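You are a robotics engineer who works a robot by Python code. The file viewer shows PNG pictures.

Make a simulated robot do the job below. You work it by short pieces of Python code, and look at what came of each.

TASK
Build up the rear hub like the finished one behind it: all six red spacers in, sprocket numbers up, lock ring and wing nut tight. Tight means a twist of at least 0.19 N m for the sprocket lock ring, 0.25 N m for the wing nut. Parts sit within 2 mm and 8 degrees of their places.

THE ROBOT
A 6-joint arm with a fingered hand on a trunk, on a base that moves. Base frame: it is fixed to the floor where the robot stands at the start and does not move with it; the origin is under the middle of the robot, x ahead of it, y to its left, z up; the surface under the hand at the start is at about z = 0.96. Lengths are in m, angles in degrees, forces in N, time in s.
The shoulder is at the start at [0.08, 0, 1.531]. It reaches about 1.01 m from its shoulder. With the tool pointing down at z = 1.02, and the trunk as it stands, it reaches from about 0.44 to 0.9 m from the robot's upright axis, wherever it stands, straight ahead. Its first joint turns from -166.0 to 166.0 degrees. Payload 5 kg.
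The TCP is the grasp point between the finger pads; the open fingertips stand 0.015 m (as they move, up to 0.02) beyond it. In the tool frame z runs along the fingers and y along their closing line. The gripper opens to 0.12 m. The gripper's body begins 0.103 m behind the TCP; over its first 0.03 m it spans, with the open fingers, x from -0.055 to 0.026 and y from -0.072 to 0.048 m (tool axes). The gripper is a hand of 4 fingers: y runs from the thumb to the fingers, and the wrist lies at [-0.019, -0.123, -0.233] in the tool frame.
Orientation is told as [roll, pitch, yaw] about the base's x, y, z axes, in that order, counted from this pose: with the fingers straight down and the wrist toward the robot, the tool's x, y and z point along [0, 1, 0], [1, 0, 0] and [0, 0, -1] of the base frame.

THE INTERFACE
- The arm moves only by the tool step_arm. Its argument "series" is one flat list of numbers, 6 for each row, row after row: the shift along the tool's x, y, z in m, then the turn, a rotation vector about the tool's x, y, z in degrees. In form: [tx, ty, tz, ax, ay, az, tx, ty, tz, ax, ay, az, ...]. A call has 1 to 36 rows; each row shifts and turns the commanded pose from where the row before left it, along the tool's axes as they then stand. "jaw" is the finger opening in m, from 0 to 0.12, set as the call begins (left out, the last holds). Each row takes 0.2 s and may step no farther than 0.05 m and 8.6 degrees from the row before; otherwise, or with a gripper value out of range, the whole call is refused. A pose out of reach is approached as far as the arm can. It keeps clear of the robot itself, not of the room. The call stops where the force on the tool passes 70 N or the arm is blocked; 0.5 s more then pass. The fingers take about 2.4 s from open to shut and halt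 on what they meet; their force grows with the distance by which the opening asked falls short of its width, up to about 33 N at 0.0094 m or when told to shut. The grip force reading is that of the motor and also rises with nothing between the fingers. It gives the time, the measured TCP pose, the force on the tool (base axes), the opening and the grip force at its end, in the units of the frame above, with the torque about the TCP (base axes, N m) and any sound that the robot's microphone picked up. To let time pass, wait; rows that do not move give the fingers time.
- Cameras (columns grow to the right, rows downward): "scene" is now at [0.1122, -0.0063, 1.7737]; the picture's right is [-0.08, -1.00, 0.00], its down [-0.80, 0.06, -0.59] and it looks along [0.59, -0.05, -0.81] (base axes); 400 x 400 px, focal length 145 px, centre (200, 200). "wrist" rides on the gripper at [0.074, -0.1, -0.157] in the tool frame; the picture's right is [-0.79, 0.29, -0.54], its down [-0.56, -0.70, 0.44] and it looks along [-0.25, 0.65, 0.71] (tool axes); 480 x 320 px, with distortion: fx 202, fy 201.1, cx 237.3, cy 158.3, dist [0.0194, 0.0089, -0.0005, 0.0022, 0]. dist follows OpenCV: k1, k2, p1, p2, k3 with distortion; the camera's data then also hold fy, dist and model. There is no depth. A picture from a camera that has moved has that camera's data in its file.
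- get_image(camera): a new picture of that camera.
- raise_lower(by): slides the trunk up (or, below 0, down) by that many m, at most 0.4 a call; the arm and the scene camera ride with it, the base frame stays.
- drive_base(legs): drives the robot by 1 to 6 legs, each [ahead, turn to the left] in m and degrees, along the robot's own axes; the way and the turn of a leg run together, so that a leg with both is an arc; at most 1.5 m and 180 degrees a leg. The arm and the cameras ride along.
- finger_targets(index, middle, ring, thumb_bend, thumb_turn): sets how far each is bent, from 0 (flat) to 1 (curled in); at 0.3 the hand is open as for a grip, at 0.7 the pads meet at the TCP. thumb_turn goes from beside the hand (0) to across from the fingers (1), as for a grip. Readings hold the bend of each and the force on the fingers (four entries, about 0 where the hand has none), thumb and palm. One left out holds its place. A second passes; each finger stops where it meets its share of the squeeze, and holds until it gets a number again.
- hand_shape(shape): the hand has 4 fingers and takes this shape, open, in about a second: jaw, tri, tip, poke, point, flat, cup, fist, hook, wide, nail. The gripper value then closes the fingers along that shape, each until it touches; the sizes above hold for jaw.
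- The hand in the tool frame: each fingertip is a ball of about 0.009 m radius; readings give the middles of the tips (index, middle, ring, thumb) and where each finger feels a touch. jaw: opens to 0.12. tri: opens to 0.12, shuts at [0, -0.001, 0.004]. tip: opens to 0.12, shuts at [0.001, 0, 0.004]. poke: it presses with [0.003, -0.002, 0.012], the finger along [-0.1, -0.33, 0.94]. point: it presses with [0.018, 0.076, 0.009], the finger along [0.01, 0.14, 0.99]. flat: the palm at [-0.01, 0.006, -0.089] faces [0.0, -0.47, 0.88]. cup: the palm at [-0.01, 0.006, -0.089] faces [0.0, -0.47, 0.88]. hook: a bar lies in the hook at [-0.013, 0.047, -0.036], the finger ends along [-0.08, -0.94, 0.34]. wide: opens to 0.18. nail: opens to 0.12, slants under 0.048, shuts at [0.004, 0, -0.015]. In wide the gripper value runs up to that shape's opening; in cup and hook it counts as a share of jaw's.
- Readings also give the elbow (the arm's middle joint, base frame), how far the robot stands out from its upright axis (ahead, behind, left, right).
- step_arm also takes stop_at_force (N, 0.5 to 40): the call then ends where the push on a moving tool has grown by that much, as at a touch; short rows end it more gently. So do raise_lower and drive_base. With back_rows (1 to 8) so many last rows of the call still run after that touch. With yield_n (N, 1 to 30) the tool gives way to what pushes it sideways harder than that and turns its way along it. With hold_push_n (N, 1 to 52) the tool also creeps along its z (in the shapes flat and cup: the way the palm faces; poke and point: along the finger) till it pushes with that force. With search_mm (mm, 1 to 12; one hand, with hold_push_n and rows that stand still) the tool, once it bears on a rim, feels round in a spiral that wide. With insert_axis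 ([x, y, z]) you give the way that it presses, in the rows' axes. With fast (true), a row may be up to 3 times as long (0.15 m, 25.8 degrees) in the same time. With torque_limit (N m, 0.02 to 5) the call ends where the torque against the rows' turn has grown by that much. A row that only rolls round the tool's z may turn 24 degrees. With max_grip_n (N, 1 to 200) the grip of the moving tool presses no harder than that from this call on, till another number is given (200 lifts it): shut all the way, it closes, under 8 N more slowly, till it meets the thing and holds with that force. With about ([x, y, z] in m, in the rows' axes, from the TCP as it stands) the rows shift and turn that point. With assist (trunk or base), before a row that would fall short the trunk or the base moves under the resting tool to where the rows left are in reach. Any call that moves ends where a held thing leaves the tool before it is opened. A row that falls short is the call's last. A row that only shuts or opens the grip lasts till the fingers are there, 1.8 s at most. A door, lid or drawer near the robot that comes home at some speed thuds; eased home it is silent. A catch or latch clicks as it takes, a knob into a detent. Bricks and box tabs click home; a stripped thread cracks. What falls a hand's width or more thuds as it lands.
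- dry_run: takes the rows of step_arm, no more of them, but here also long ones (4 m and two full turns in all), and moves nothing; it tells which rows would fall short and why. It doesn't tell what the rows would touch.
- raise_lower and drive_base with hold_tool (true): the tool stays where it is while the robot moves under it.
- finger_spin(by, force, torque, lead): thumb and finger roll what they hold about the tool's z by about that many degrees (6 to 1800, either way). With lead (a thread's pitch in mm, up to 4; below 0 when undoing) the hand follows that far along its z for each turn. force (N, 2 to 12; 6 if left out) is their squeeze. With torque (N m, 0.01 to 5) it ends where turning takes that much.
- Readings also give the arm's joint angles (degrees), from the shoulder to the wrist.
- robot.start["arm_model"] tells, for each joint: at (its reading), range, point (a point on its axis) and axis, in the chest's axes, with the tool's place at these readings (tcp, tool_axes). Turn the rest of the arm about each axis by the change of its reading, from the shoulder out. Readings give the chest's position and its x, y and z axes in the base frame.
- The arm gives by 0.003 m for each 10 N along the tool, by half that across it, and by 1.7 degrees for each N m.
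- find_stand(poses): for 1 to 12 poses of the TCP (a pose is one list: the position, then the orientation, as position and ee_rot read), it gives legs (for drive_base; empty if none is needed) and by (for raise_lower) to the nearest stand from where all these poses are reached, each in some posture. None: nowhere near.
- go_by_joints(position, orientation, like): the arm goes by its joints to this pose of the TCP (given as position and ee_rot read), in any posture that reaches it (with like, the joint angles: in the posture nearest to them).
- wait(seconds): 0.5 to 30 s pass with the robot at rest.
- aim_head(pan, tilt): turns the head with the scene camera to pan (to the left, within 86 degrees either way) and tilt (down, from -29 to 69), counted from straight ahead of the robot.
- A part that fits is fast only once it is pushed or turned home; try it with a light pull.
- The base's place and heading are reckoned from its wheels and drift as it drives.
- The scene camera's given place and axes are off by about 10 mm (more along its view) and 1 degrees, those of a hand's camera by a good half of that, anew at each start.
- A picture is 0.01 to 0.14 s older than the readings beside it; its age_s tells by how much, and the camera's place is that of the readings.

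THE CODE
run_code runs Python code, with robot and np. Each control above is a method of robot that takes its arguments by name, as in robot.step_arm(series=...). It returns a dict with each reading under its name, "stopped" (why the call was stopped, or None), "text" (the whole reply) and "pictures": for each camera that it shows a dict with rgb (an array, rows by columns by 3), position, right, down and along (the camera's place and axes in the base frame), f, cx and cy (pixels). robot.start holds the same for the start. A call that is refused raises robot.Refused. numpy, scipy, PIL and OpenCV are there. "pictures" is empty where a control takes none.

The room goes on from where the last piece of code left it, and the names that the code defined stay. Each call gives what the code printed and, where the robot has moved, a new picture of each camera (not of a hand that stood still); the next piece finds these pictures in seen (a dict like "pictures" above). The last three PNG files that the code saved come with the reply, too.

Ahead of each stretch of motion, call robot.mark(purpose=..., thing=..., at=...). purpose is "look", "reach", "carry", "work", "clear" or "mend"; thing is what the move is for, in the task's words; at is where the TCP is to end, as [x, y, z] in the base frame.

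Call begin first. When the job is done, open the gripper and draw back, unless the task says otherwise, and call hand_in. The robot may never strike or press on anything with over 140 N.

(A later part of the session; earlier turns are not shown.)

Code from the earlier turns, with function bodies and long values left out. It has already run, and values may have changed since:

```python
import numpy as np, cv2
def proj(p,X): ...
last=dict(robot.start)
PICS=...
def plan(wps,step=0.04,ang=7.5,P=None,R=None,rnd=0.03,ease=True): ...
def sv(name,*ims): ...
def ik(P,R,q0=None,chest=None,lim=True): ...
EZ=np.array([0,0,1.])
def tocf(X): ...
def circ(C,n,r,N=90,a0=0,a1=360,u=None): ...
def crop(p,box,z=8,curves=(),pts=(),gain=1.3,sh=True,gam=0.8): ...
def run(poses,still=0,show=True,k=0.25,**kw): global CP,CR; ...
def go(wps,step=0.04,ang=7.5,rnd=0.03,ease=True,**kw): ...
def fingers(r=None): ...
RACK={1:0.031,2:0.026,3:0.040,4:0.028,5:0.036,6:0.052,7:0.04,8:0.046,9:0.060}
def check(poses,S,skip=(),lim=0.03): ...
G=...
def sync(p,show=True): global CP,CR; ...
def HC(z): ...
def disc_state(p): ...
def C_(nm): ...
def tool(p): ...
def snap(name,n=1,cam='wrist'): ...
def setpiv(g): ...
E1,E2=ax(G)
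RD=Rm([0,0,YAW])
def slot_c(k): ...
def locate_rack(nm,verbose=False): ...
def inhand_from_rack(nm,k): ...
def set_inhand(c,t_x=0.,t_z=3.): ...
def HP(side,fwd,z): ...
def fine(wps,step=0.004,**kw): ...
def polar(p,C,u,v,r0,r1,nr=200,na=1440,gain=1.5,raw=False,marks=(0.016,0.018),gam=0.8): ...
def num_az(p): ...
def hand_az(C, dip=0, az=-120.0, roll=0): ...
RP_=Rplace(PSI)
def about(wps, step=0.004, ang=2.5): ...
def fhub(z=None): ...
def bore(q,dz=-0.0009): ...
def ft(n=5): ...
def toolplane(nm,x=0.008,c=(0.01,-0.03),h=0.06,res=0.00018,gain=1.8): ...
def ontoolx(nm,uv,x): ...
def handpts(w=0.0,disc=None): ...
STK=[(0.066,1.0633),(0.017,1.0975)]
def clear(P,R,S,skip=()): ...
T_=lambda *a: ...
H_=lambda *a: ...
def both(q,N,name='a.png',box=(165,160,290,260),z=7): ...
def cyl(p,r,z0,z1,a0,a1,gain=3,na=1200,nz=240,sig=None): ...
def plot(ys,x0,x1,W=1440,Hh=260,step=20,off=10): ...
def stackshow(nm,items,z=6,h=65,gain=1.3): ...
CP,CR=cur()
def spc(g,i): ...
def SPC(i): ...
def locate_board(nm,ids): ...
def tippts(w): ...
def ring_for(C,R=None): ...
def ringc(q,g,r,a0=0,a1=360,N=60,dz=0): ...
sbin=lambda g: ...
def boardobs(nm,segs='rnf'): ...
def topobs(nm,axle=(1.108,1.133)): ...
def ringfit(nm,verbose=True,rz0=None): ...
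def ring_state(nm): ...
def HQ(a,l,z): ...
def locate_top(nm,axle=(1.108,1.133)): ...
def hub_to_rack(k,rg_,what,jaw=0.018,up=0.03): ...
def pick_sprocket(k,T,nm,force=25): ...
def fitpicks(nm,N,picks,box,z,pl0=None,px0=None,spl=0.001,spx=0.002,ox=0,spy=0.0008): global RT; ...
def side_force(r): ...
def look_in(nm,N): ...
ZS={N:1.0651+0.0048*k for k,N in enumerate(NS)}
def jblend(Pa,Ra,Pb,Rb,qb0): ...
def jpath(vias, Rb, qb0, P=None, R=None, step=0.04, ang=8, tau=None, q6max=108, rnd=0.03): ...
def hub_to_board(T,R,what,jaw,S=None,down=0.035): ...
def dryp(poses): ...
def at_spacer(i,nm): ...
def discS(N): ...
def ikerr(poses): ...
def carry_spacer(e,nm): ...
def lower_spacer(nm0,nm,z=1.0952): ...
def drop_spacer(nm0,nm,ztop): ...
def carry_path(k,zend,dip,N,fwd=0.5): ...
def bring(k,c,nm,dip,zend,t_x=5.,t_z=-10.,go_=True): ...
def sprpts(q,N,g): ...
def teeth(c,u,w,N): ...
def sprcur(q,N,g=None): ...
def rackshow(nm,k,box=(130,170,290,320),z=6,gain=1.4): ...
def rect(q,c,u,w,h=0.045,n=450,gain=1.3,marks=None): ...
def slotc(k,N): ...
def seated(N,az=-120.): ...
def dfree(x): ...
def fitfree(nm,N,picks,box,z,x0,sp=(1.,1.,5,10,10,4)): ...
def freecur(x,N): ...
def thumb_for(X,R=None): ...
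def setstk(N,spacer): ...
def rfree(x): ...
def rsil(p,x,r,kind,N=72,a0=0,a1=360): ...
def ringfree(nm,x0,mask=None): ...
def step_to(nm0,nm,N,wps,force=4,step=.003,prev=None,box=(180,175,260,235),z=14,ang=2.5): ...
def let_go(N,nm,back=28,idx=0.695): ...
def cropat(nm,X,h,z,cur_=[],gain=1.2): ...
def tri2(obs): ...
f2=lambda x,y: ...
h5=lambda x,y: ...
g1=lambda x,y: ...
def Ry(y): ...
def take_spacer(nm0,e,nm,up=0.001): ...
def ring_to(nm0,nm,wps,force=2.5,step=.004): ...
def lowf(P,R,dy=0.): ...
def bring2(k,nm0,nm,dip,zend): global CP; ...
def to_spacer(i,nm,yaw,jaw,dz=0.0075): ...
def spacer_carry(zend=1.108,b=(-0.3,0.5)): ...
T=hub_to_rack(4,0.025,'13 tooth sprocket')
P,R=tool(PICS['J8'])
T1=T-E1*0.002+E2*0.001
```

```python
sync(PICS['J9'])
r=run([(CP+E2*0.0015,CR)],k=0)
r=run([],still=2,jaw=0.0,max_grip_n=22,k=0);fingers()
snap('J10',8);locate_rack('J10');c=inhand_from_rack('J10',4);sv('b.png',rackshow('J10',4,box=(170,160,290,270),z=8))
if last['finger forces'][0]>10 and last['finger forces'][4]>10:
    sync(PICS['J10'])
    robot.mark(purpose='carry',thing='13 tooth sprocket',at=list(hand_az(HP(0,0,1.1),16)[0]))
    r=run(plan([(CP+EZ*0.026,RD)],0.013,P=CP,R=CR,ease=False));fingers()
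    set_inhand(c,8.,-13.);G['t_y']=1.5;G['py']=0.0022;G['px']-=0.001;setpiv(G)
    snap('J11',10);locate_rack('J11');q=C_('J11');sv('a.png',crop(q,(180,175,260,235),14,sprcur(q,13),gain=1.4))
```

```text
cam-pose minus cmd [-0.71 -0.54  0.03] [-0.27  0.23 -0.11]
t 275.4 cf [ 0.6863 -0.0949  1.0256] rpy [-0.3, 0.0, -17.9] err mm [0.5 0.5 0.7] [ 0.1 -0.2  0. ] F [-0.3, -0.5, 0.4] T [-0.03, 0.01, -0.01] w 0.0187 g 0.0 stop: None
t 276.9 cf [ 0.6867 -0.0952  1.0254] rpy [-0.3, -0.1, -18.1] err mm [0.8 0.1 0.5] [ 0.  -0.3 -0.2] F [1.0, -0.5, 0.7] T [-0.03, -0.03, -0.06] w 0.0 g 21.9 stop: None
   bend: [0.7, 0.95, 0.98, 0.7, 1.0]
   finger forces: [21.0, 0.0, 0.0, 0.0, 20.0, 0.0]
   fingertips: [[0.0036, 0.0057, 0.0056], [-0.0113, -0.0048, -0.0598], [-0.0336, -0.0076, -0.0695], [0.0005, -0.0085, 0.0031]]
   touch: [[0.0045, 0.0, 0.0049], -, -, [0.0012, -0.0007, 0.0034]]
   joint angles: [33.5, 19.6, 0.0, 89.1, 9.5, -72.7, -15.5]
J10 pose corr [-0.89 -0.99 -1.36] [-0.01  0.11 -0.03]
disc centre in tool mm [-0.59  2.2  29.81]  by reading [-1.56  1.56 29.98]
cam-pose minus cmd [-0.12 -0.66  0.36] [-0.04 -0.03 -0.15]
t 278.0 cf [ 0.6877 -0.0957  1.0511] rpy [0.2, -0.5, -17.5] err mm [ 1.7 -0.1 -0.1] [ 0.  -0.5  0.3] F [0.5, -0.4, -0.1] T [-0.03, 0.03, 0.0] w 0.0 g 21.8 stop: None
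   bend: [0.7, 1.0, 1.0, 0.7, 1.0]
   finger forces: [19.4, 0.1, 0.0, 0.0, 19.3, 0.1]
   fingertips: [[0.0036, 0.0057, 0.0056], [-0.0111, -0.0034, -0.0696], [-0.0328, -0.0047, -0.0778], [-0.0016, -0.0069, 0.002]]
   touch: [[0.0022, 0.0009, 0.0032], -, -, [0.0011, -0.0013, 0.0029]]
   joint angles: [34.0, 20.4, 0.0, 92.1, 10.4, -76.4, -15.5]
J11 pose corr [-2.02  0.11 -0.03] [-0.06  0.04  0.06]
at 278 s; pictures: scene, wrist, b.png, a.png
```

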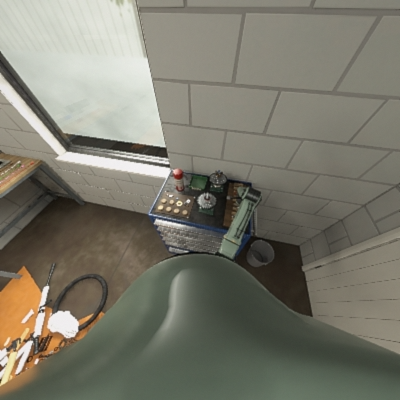

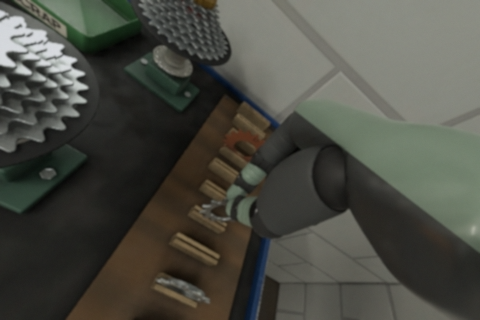

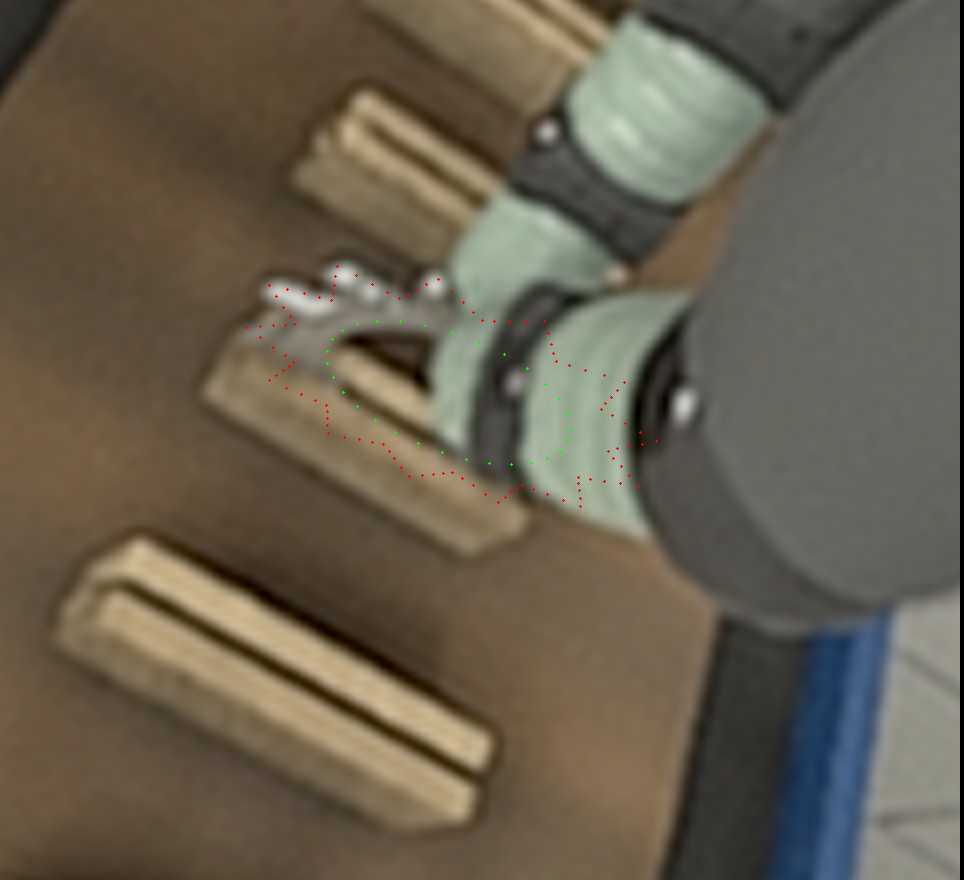

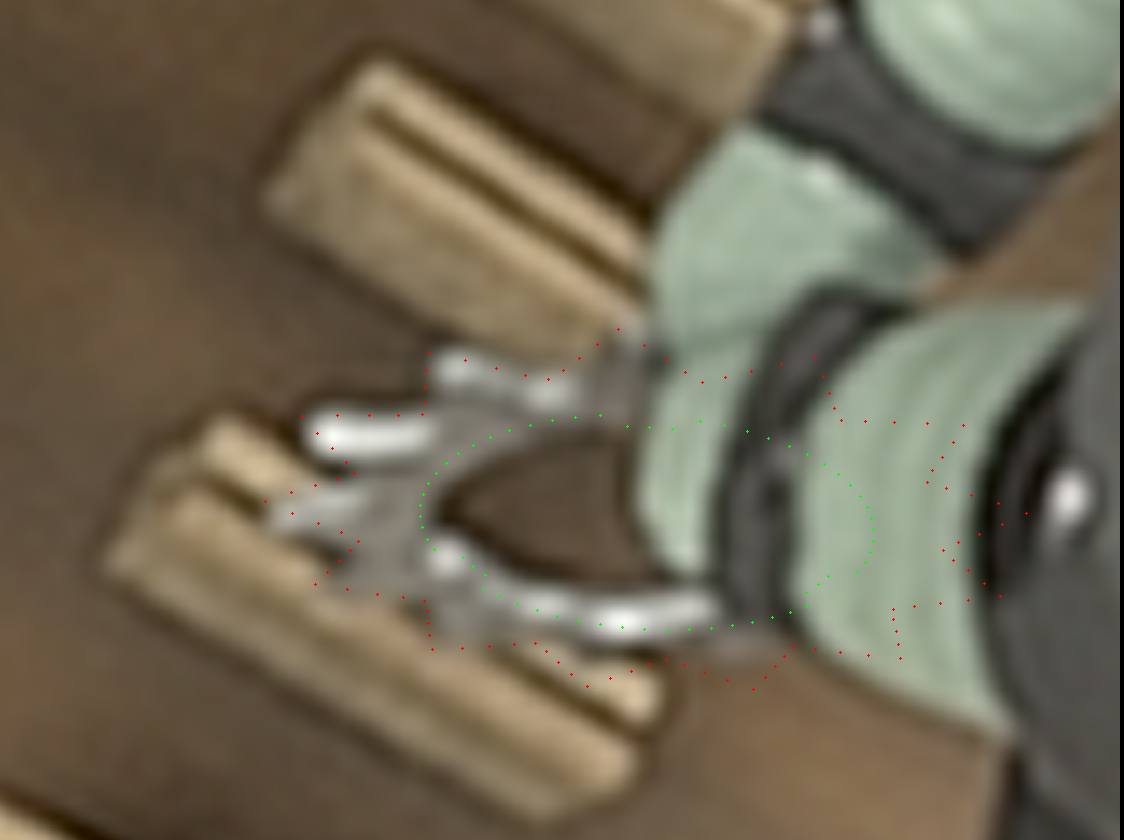

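```python
G.update(t_x=8.,t_z=-16.,px=-0.002);setpiv(G)
bring2(4,'J11','J12',13,1.113)
```

```text
cam-pose minus cmd [-1.57  0.4  -0.19] [ 0.09 -0.27  0.17]
rows 22 near: {'table': (0.025, 0), 'hub': (0.023, 18)} ik err 0.0 q end [  32.   21.    0.  101.   46. -113.  137.] max dq [1. 2. 0. 3. 2. 6. 9.]
rows 4 near: {'hub': (0.004, 3), 'stack': (0.009, 3)} ik err 0.0 q end [  30.   21.    0.   97.   38. -113.  136.] max dq [1. 0. 0. 1. 3. 0. 1.]
max q6 113.06740664774249 first step [0. 0. 0.]
t 283.7 cf [0.6415 0.0787 1.1234] rpy [-37.1, 63.7, -178.0] err mm [ 2.7 -0.5  1.3] [ 0.3 -0.   0.2] F [-0.3, -0.4, -0.2] T [-0.05, 0.05, -0.01] w 0.0 g 22.0 stop: None
   bend: [0.7, 1.0, 1.0, 0.7, 1.0]
   finger forces: [20.9, 0.0, 0.0, 0.1, 20.8, 0.1]
   fingertips: [[0.0036, 0.0057, 0.0056], [-0.0111, -0.0034, -0.0696], [-0.0328, -0.0047, -0.0778], [0.0013, -0.008, 0.003]]
   touch: [[0.0014, 0.0006, 0.0047], -, -, [0.0026, -0.0006, 0.0042]]
   joint angles: [29.8, 21.7, 0.0, 96.9, 38.2, -112.9, 135.6]
J12 pose corr [ 0.94 -0.22 -0.04] [ 0.03 -0.02 -0.04]
disc centre off axis (side,fwd) mm [0.95 3.84] z 1.1156 normal [ -0.5 -12.6]
number at -119.76347257479688
at 284 s; pictures: scene, wrist, a.png
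```

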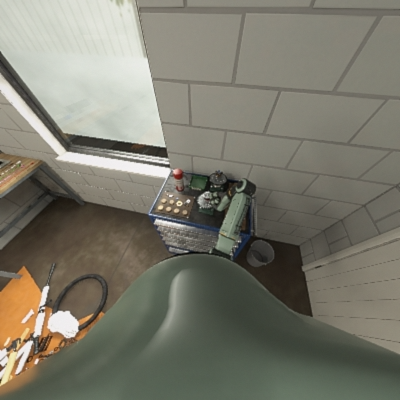

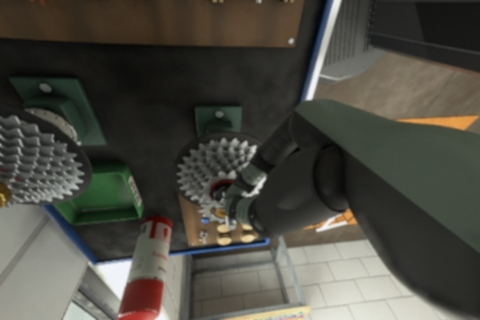

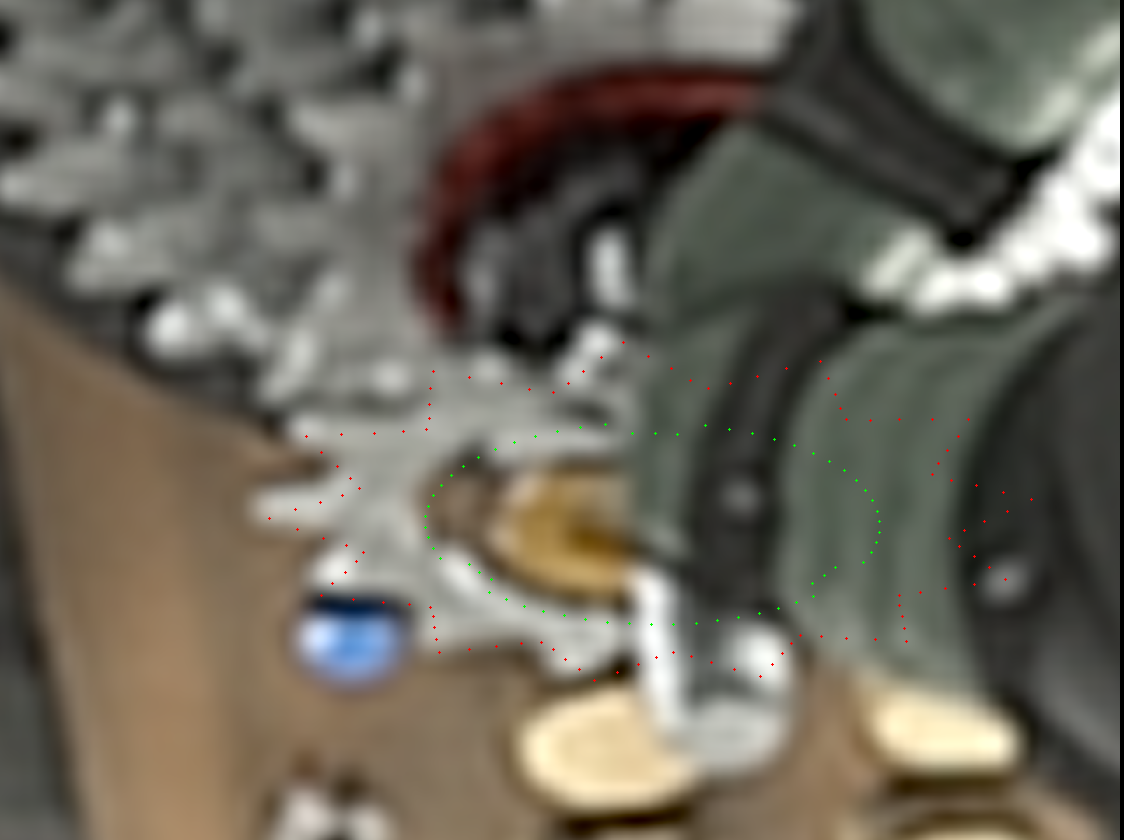

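```python
fitpicks('J12',13,T_(288,425,248,505,308,582,420,650,575,676,604,332),(180,175),14,pl0=0.0268+0.0005,spl=0.0008)
disc_state(PICS['J12']);print(num_az(PICS['J12']))
for w in((-0.3,1.5,1.1025,14),(-0.3,1.0,1.1005,14),(-0.3,-0.4,1.100,14),(-0.3,-0.4,1.099,12),(-.5,-.4,1.0985,10)):
    Ph,Rh=hand_az(HP(*w[:3]),w[3]);print(w,lowf(Ph,Rh),round(ik(Ph,Rh,lim=False)[0][5],1))
q=C_('J12');sv('b.png',crop(q,(180,175,260,235),14,sprcur(q,13),gain=1.1))
sv('a.png',crop(q,(165,125,275,235),9,[seated(28)[0],circ(HC(ZS[15]+.003),EZ,0.0215,60),circ(HC(G['z4']),EZ,.005,16),fhub()[::4]],gain=1.3))
```

```text
{'px': -0.0009, 'pl': 0.0276, 'py': 0.0021, 't_x': 8.3342, 't_z': -15.3027, 't_y': 1.3406} tip 2.8 cost 1.0 res [ 0.1 -0.2  0.5  0.2 -0.6  0.5  0.1 -0.5  0.2 -0.   0.1 -0.3  0.4  0.6 -0.5  0.2  0. ]
disc centre off axis (side,fwd) mm [2.15 4.63] z 1.1157 normal [ -1.1 -12.3]
-120.02868504402936
(-0.3, 1.5, 1.1025, 14) [1.0, 3.9, 3.9, 9.1, 15.1, 19.6] -112.0
(-0.3, 1.0, 1.1005, 14) [0.2, 1.9, 2.5, 8.0, 14.3, 17.7] -111.8
(-0.3, -0.4, 1.1, 14) [1.2, 1.4, 3.0, 8.8, 15.1, 17.6] -111.9
(-0.3, -0.4, 1.099, 12) [0.0, -0.8, 1.3, 7.1, 12.6, 14.1] -110.4
(-0.5, -0.4, 1.0985, 10) [-1.1, -2.4, 0.1, 5.3, 10.1, 11.1] -109.1
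at 284 s; pictures: b.png, a.png
```

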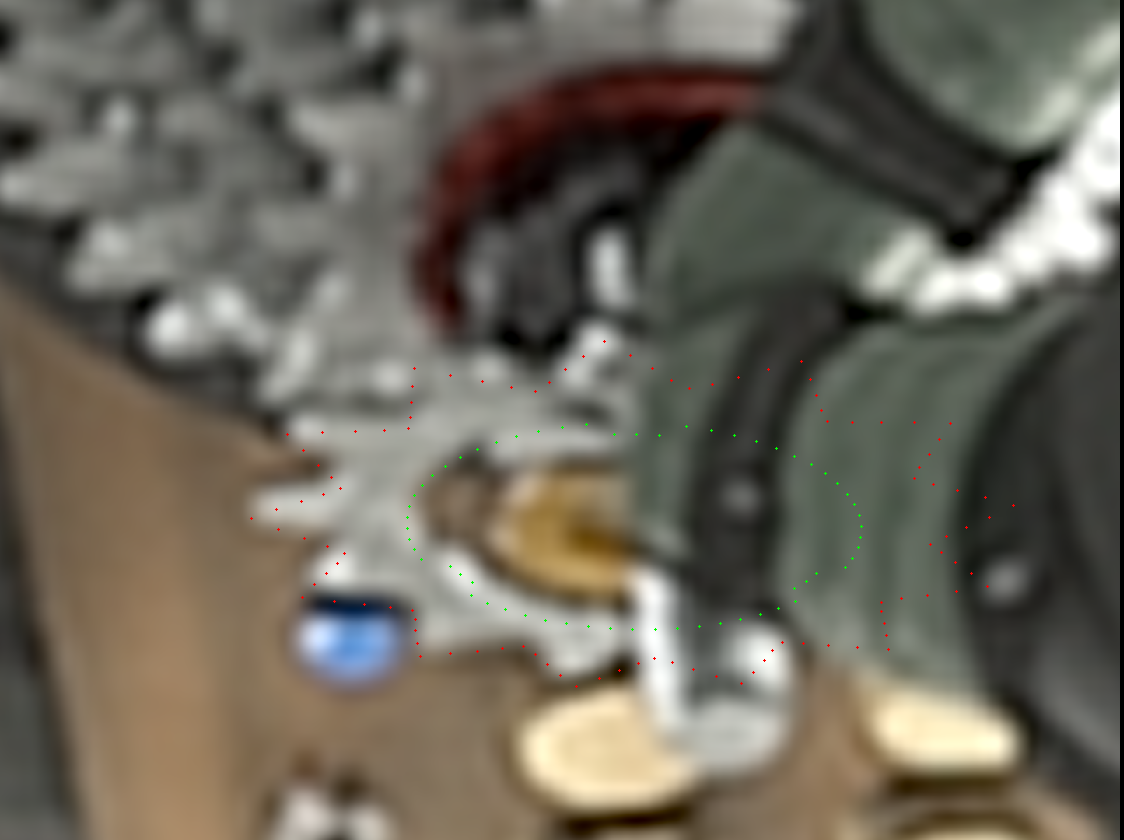

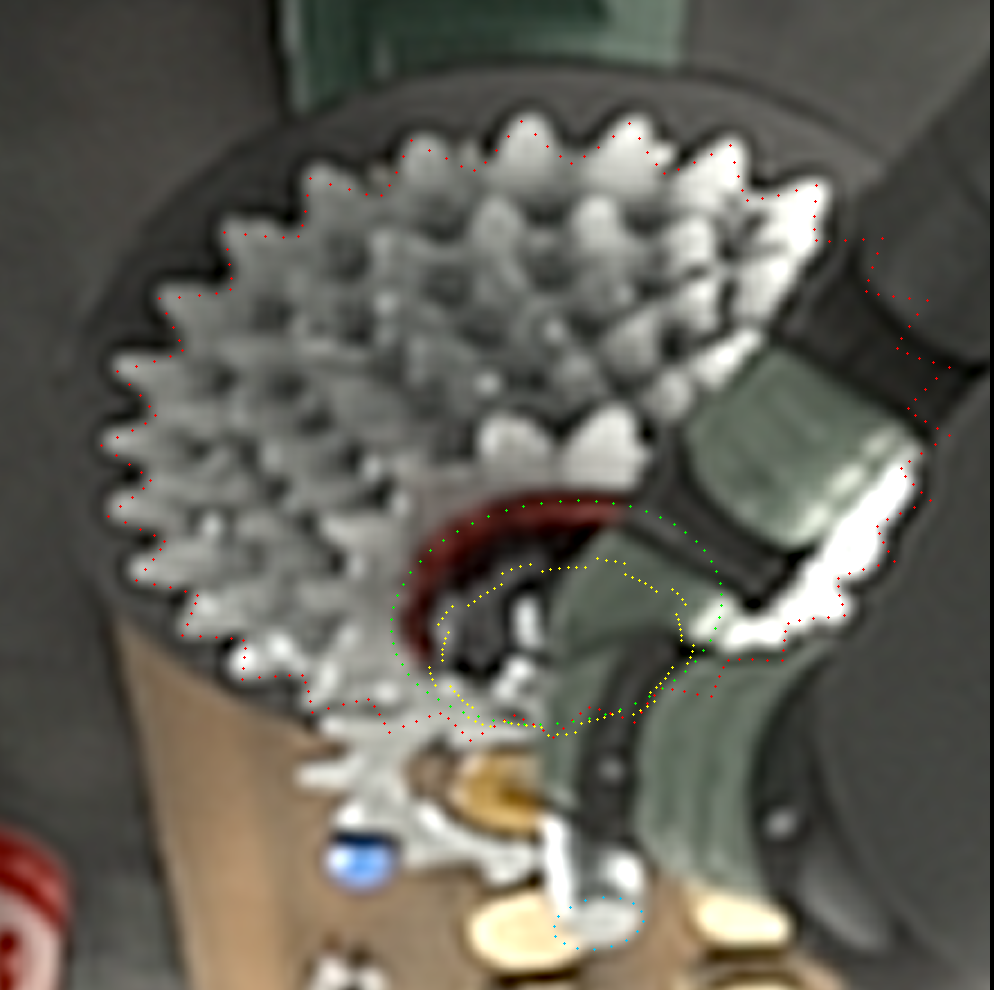

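```python
r=step_to('J12','J13',13,[(-0.5,1.7,1.108,14),(-0.5,1.6,1.1015,14)],step=.004,force=3)
```

```text
cam-pose minus cmd [2.48 1.55 2.17] [ 0.22 -0.08  0.14]
rows 5 near: {'hub': (0.001, 4), 'stack': (0.001, 4)} ik err 0.0 q end [  29.   21.    0.   97.   36. -112.  134.] max dq [0. 0. 0. 0. 1. 0. 0.]
t 285.7 cf [0.6372 0.0774 1.1093] rpy [-33.2, 62.9, -174.4] err mm [-1.  -1.9 -1.9] [-0.2  0.1 -0.1] F [-1.7, -1.1, 0.2] T [-0.01, 0.01, 0.02] w 0.0 g 21.6 stop: stopped in row 5: the force on the tool changed by as much as was asked; the commanded pose now lies on the row's line, as far along as the tool got
force side,fwd,up [-0.33 -2.    0.2 ]
finger forces [24.3, 0.0, 0.0, 0.0, 21.8, 0.0] [[0.0031, 0.0008, 0.0056], None, None, [0.0033, -0.0009, 0.0031]]
J13 pose corr [ 0.99 -1.39 -1.61] [-0.11 -0.04  0.05]
disc centre off axis (side,fwd) mm [-0.09  0.75] z 1.1005 normal [ -0.4 -14.1]
number at -120.2
at 286 s; pictures: scene, wrist, a.png
```

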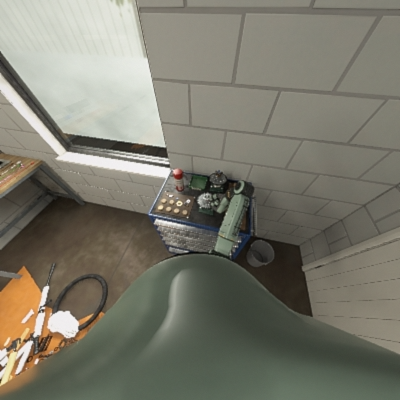

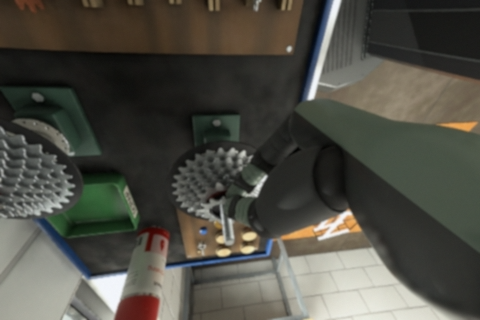

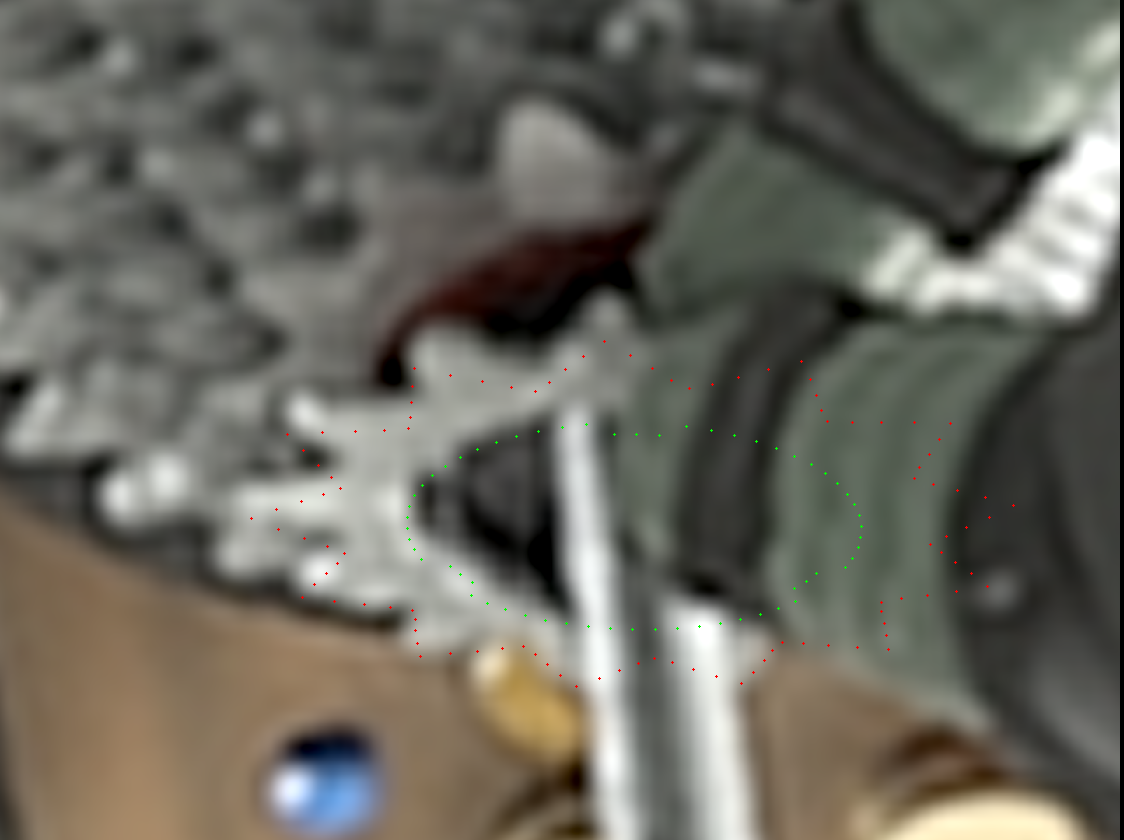

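```python
pk=T_(607,298,418,335,284,400,238,497,297,580,408,648,752,682)
fitpicks('J13',13,pk,(180,175),14,pl0=0.0268,spl=0.001,spy=0.0012)
disc_state(PICS['J13']);print(num_az(PICS['J13']))
q=C_('J13');B=bore(q,0.0009);print([(a,round(float(B[a//2,2]),4)) for a in range(0,360,30)])
sv('b.png',crop(q,(190,185,250,232),18,sprcur(q,13)+[fhub()[::4]],gain=1.1))
```

```text
{'px': -0.0001, 'pl': 0.0265, 'py': 0.0029, 't_x': 10.0067, 't_z': -13.7654, 't_y': 1.2933} tip 3.16 cost 2.2 res [ 0.   0.5 -0.4 -0.5  0.1  0.3  0.8 -0.3 -0.2  0.3  0.7  0.1 -1.2 -0.  -0.3  0.4  0.3  0.2  0.7]
disc centre off axis (side,fwd) mm [ 0.65 -0.42] z 1.1008 normal [ -1.8 -12.4]
-120.60406760854248
[(0, 1.1037), (30, 1.1027), (60, 1.1014), (90, 1.0994), (120, 1.0976), (150, 1.0967), (180, 1.0961), (210, 1.0969), (240, 1.0985), (270, 1.1004), (300, 1.1023), (330, 1.1035)]
at 286 s; pictures: b.png
```

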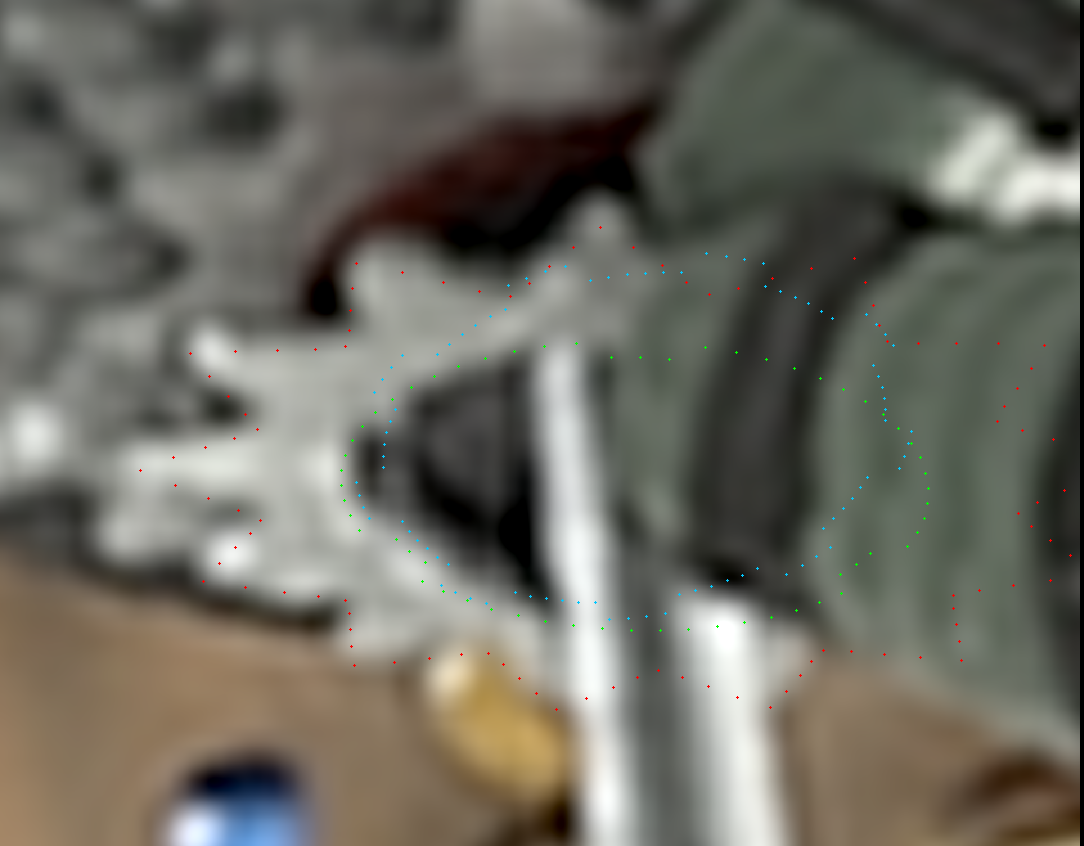

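```python
r=step_to('J13','J14',13,[(-0.4,-0.4,1.1008,13.5),(-0.4,-0.6,1.0995,14.5)],step=.002,force=4,box=(190,185,250,232),z=18);fingers()
```

```text
cam-pose minus cmd [0.59 1.16 0.96] [-0.    0.05 -0.11]
rows 2 near: {'hub': (0.002, 1), 'stack': (0.001, 1)} ik err 0.0 q end [  28.   21.    0.   97.   33. -113.  134.] max dq [0. 0. 0. 0. 1. 1. 0.]
t 286.4 cf [0.6373 0.0779 1.1105] rpy [-28.3, 62.3, -169.3] err mm [ 0.  -1.5  0.6] [-0.  -0.3 -0.1] F [-1.6, -1.7, -0.2] T [-0.01, 0.04, 0.02] w 0.0 g 22.7 stop: None
force side,fwd,up [ 0.18 -2.33 -0.2 ]
finger forces [24.9, 0.1, 0.0, 0.0, 21.9, 0.0] [[0.0033, 0.0011, 0.0053], None, None, [0.0036, -0.0017, 0.0026]]
J14 pose corr [ 0.89 -1.55 -0.89] [-0.08 -0.08  0.01]
disc centre off axis (side,fwd) mm [-0.29 -0.04] z 1.1 normal [ -0.1 -14. ]
number at -120.1
   bend: [0.7, 1.0, 1.0, 0.7, 1.0]
   finger forces: [24.9, 0.1, 0.0, 0.0, 21.9, 0.0]
   fingertips: [[0.0036, 0.0057, 0.0056], [-0.0111, -0.0034, -0.0696], [-0.0328, -0.0047, -0.0778], [0.0011, -0.0085, 0.0026]]
   touch: [[0.0033, 0.0011, 0.0053], -, -, [0.0036, -0.0017, 0.0026]]
   joint angles: [28.4, 20.8, 0.0, 97.7, 33.5, -112.8, 133.5]
at 286 s; pictures: scene, wrist, a.png
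```

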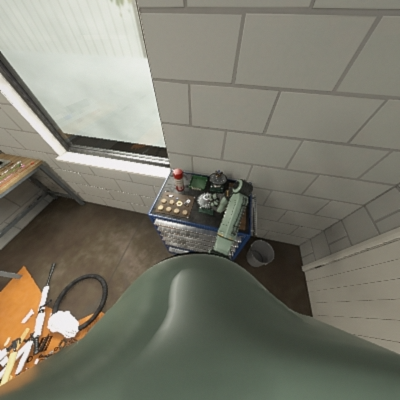

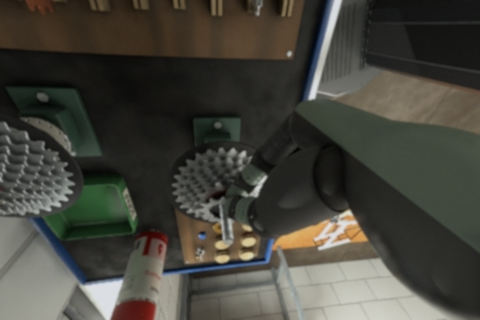

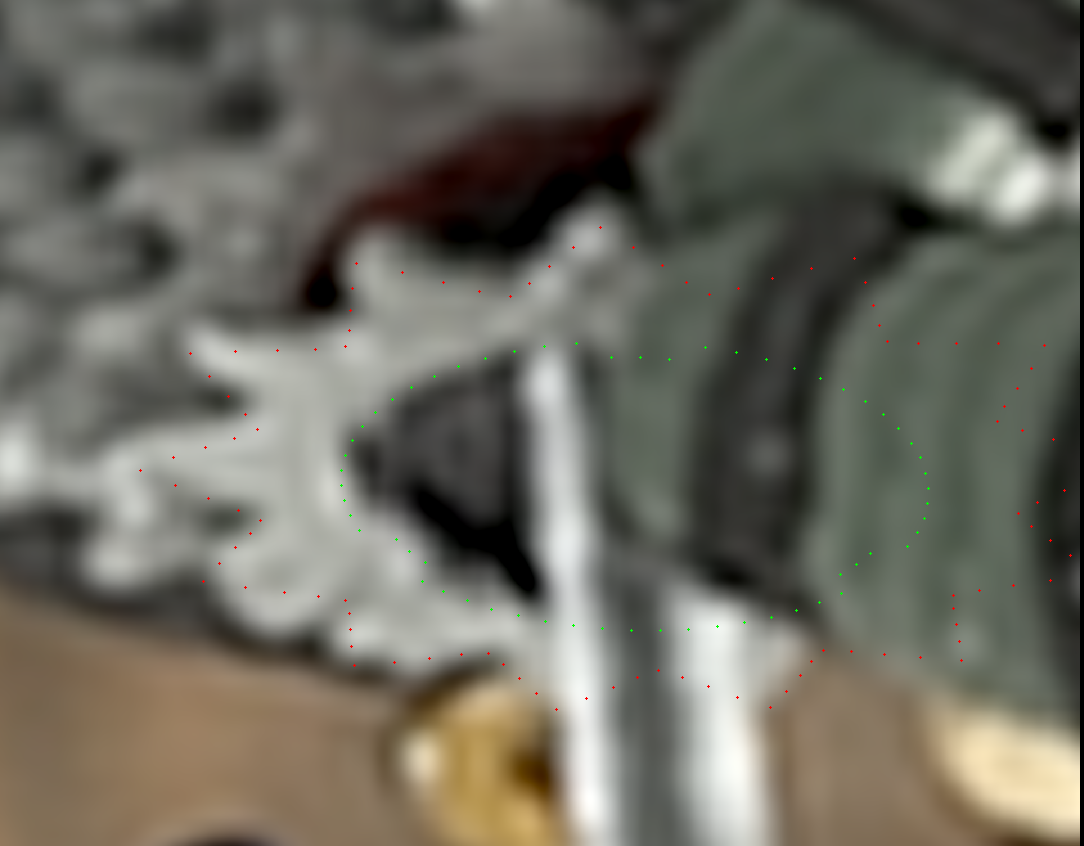

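```python
sync(PICS['J14'])
let_go(13,'J15',back=24,idx=0.68)
```

```text
cam-pose minus cmd [0.37 0.69 0.16] [ 0.03 -0.32 -0.07]
t 287.7 P [0.6314, -0.1206, 1.1115] rpy [-28.3, 62.4, -169.3] F [-0.5, -1.4, 2.9] T [0.04, -0.01, 0.01] w 0.0128 g 1.0 stop: None
   shape: fingers
   bend: [0.7, 1.0, 1.0, 0.61, 1.0]
   finger forces: [3.5, 0.1, 0.0, 0.0, 0.1, 0.1]
   fingertips: [[0.0046, 0.0074, 0.0049], [-0.0111, -0.0034, -0.0696], [-0.0328, -0.0047, -0.0778], [0.0025, -0.0201, 0.0027]]
   touch: [[0.0057, 0.0103, 0.0141], -, -, -]
   joint angles: [28.4, 20.8, 0.0, 97.7, 33.6, -112.8, 133.5]
t 289.1 cf [0.6259 0.0568 1.1098] rpy [-28.4, 62.3, -169.4] err mm [ 0.1 -2.3 -0.4] [0.  0.1 0. ] F [0.4, 0.1, 0.7] T [0.04, -0.01, 0.0] w 0.0203 g 0.1 stop: None
J15 pose corr [ 1.67 -1.12 -0.52] [-0.11 -0.07  0.06]
at 289 s; pictures: scene, wrist, a.png
```

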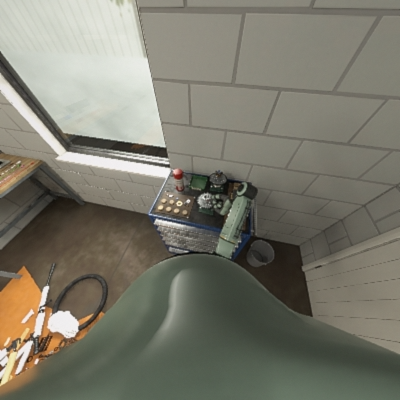

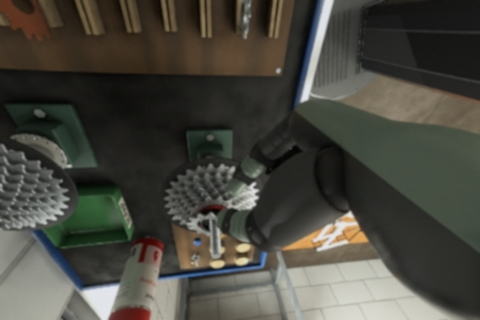

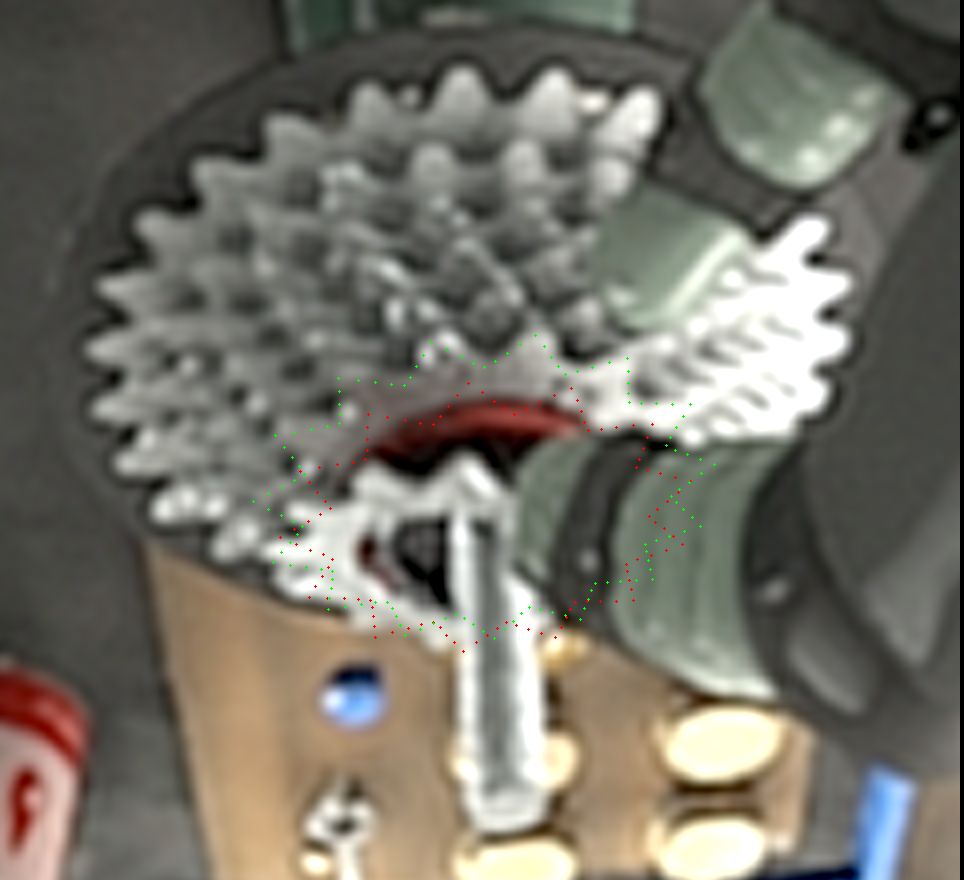

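```python
q=C_('J15');sv('a.png',crop(q,(175,200,235,250),18,[],gain=0.8));fingers()
```

```text
shape: fingers
   bend: [0.66, 1.0, 1.0, 0.62, 1.0]
   finger forces: [0.1, 0.0, 0.1, 0.1, 0.0, 0.0]
   fingertips: [[0.0073, 0.0131, 0.0067], [-0.0111, -0.0034, -0.0696], [-0.0328, -0.0047, -0.0778], [0.0018, -0.0221, 0.0034]]
   joint angles: [31.0, 19.8, 0.0, 99.2, 34.1, -114.5, 131.8]
at 289 s; pictures: a.png
```

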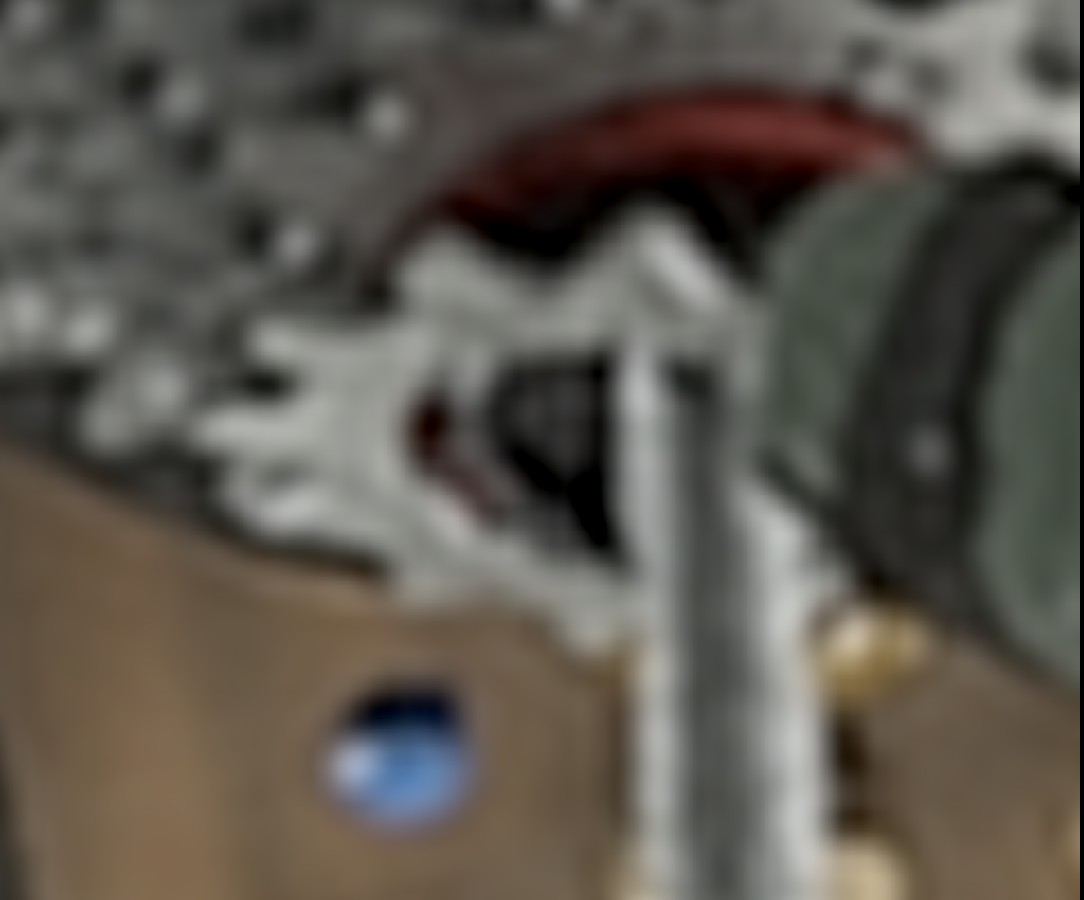

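```python
pk=T_(648,212,418,245,242,325,187,430,250,520,398,598,585,655)
for z0,d0,a0 in((1097,8,-120),(1099,2,-120),(1097,8,-115),(1097,8,-125)):
    x=fitfree('J15',13,pk,(175,200),18,[2,3,z0,0,d0,a0],sp=(4,4,1.5,6,6,10))
x=fitfree('J15',13,pk,(175,200),18,[2,3,1097.5,0,6,-120],sp=(4,4,1.0,6,6,10))
cur_,B=freecur(x,13);print([(a,round(float(B[a//4,2]),4),round(float(np.linalg.norm((B[a//4]-HC(0))[:2])),4)) for a in range(0,360,30)])
sv('a.png',crop(C_('J15'),(175,200,235,250),18,cur_+[fhub()[::4]],gain=0.8))
```

```text
[   0.95    3.72 1097.6    -0.57   12.53 -123.8 ] cost 2.4 [-0.2  0.1 -0.6 -0.2  0.7 -0.2  0.7 -0.3  0.   0.7 -0.6  0.6 -0.1 -1.  -0.3  0.2  0.4 -0.1  0.8 -0.4]
[   1.67    2.19 1099.04   -0.43   12.71 -123.78] cost 3.3 [-0.   0.1 -0.6 -0.2  0.5 -0.3  0.6 -0.3 -0.1  0.8 -0.6  0.8  0.1 -0.8 -0.1 -0.2  0.  -0.1  1.8 -0.4]
[   0.95    3.71 1097.6    -0.57   12.53 -123.78] cost 2.7 [-0.2  0.1 -0.6 -0.2  0.7 -0.2  0.7 -0.3  0.1  0.7 -0.6  0.6 -0.1 -1.  -0.3  0.2  0.4 -0.1  0.8 -0.9]
[   0.95    3.72 1097.6    -0.56   12.53 -123.82] cost 2.3 [-0.2  0.1 -0.5 -0.2  0.7 -0.2  0.7 -0.3  0.   0.7 -0.6  0.6 -0.1 -1.  -0.3  0.2  0.4 -0.1  0.8  0.1]
[   1.02    3.57 1097.74   -0.57   12.52 -123.8 ] cost 2.6 [-0.2  0.1 -0.6 -0.2  0.7 -0.2  0.7 -0.3  0.   0.8 -0.6  0.6 -0.1 -0.9 -0.2  0.1  0.2 -0.1  1.1 -0.4]
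[(0, 1.1006, 0.0137), (30, 1.1, 0.0131), (60, 1.0991, 0.0167), (90, 1.0974, 0.0185), (120, 1.0953, 0.02), (150, 1.0942, 0.0189), (180, 1.0931, 0.0205), (210, 1.0933, 0.0199), (240, 1.0946, 0.0186), (270, 1.0964, 0.0155), (300, 1.0984, 0.0153), (330, 1.0998, 0.014)]
at 289 s; pictures: a.png
```

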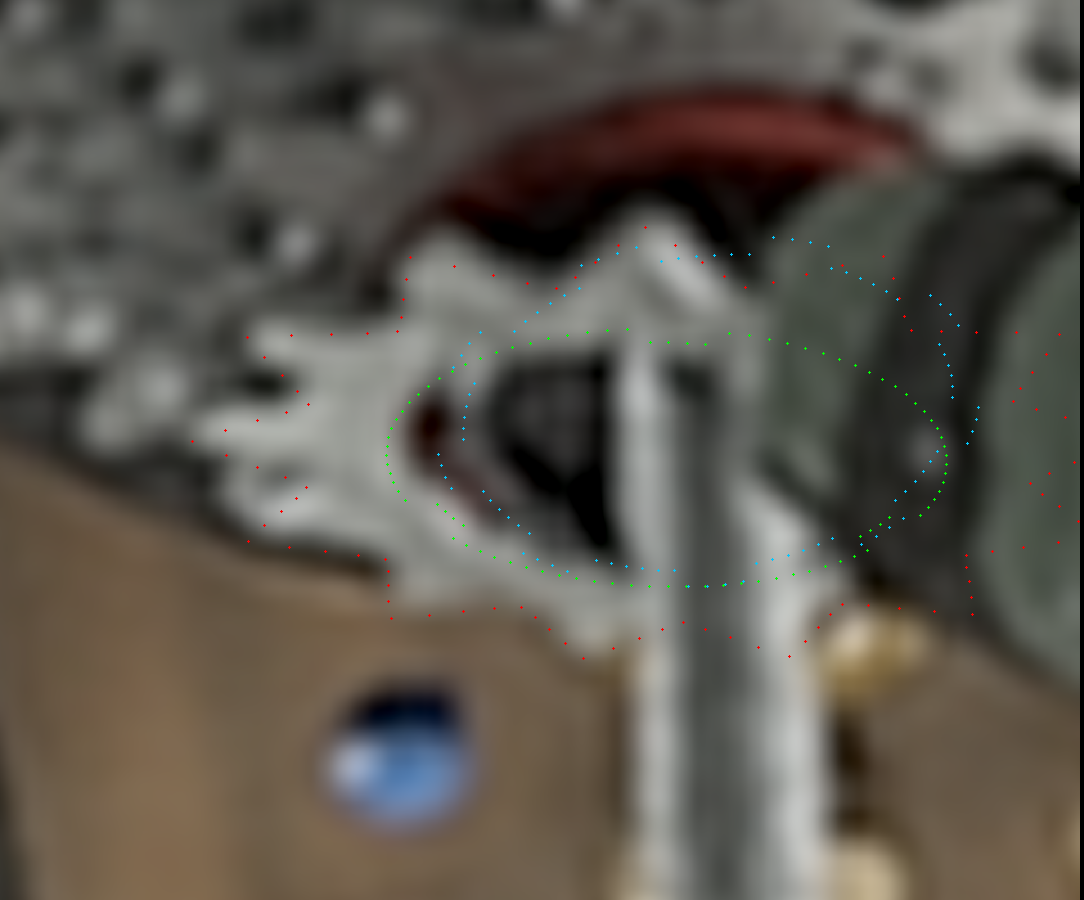

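```python
sync(PICS['J15'])
X13=x.copy()
Rt=Ry(-30);cc=dfree(X13)[0]
def press_pose(C,R,z): return np.r_[(C-R@np.array([0.004,0.0015,0]))[:2],z],R
Pp,_=press_pose(cc,Rt,1.122)
p1=CP+EZ*0.022-RP_[:,2]*0.002
poses=jpath([p1,(p1+Pp)/2*[1,1,0]+EZ*1.158,np.r_[Pp[:2],1.160]],Rt,[10,17,0,109,-5,-89,36],tau=[.2,.65,1.],rnd=0.015)
n=len(poses);poses+=plan([(Pp,Rt)],0.015,P=poses[-1][0],R=Rt)
STK.append((0.03,1.104))
check(poses,tippts(0.021),lim=0.02);print(ikerr(poses));STK.pop()
for P,R in poses: print(tocf(P).round(3),end=' ')
```

```text
cam-pose minus cmd [ 0.46  0.59 -0.62] [-0.07  0.06 -0.02]
rows 21 near: {'hub': (0.002, 20), 'stack': (0.004, 20)} ik err 0.0 q end [  3.  20.   0. 106. -25. -97.  35.] max dq [2. 2. 0. 3. 4. 2. 6.]
(np.float64(3.1183026562314396e-12), np.float64(113.14276396686172))
[0.625 0.059 1.114] [0.625 0.059 1.12 ] [0.625 0.058 1.126] [0.625 0.059 1.132] [0.626 0.062 1.136] [0.628 0.065 1.14 ] [0.63  0.068 1.143] [0.632 0.071 1.147] [0.634 0.074 1.15 ] [0.635 0.077 1.154] [0.637 0.08  1.158] [0.64  0.084 1.158] [0.642 0.089 1.159] [0.644 0.093 1.159] [0.647 0.097 1.159] [0.649 0.101 1.16 ] [0.65  0.103 1.16 ] [0.65  0.103 1.152] [0.65  0.103 1.14 ] [0.65  0.103 1.127] [0.65  0.103 1.122] def topobs(nm,axle=(1.108,1.133)):
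at 289 s; pictures: none, as the robot has not moved
```

```python
robot.mark(purpose='mend',thing='13 tooth sprocket',at=list(Pp-EZ*0.009))
r=run(poses,jaw=0.021);fingers()
snap('K1',10);locate_top('K1')
q=C_('K1');c_=proj(q,HC(1.098));BOX=(int(c_[0])-35,int(c_[1])-35,int(c_[0])+35,int(c_[1])+35);print(BOX)
sv('a.png',crop(q,BOX,14,freecur(X13,13)[0]+[fhub()[::4]],gain=1.0));sv('b.png',crop(q,BOX,14,[],gain=1.0))
```

```text
t 293.7 cf [0.6501 0.101  1.1237] rpy [0.0, 0.5, -47.7] err mm [-0.9 -2.   1.7] [0.4 0.3 0.1] F [-0.3, 0.2, 0.4] T [0.0, 0.02, 0.0] w 0.0224 g 0.0 stop: None
   bend: [0.62, 0.93, 0.95, 0.62, 1.0]
   finger forces: [0.1, 0.0, 0.0, 0.1, 0.0, 0.0]
   fingertips: [[0.002, 0.0193, 0.0053], [-0.0115, -0.0043, -0.0556], [-0.0336, -0.008, -0.0661], [0.0002, -0.0207, 0.0033]]
   joint angles: [3.0, 20.3, 0.0, 105.6, -25.0, -97.5, 34.9]
K1 pose corr [-0.32  1.04  1.11] [ 0.   -0.07  0.12]
(190, 171, 260, 241)
at 294 s; pictures: scene, wrist, a.png, b.png
```

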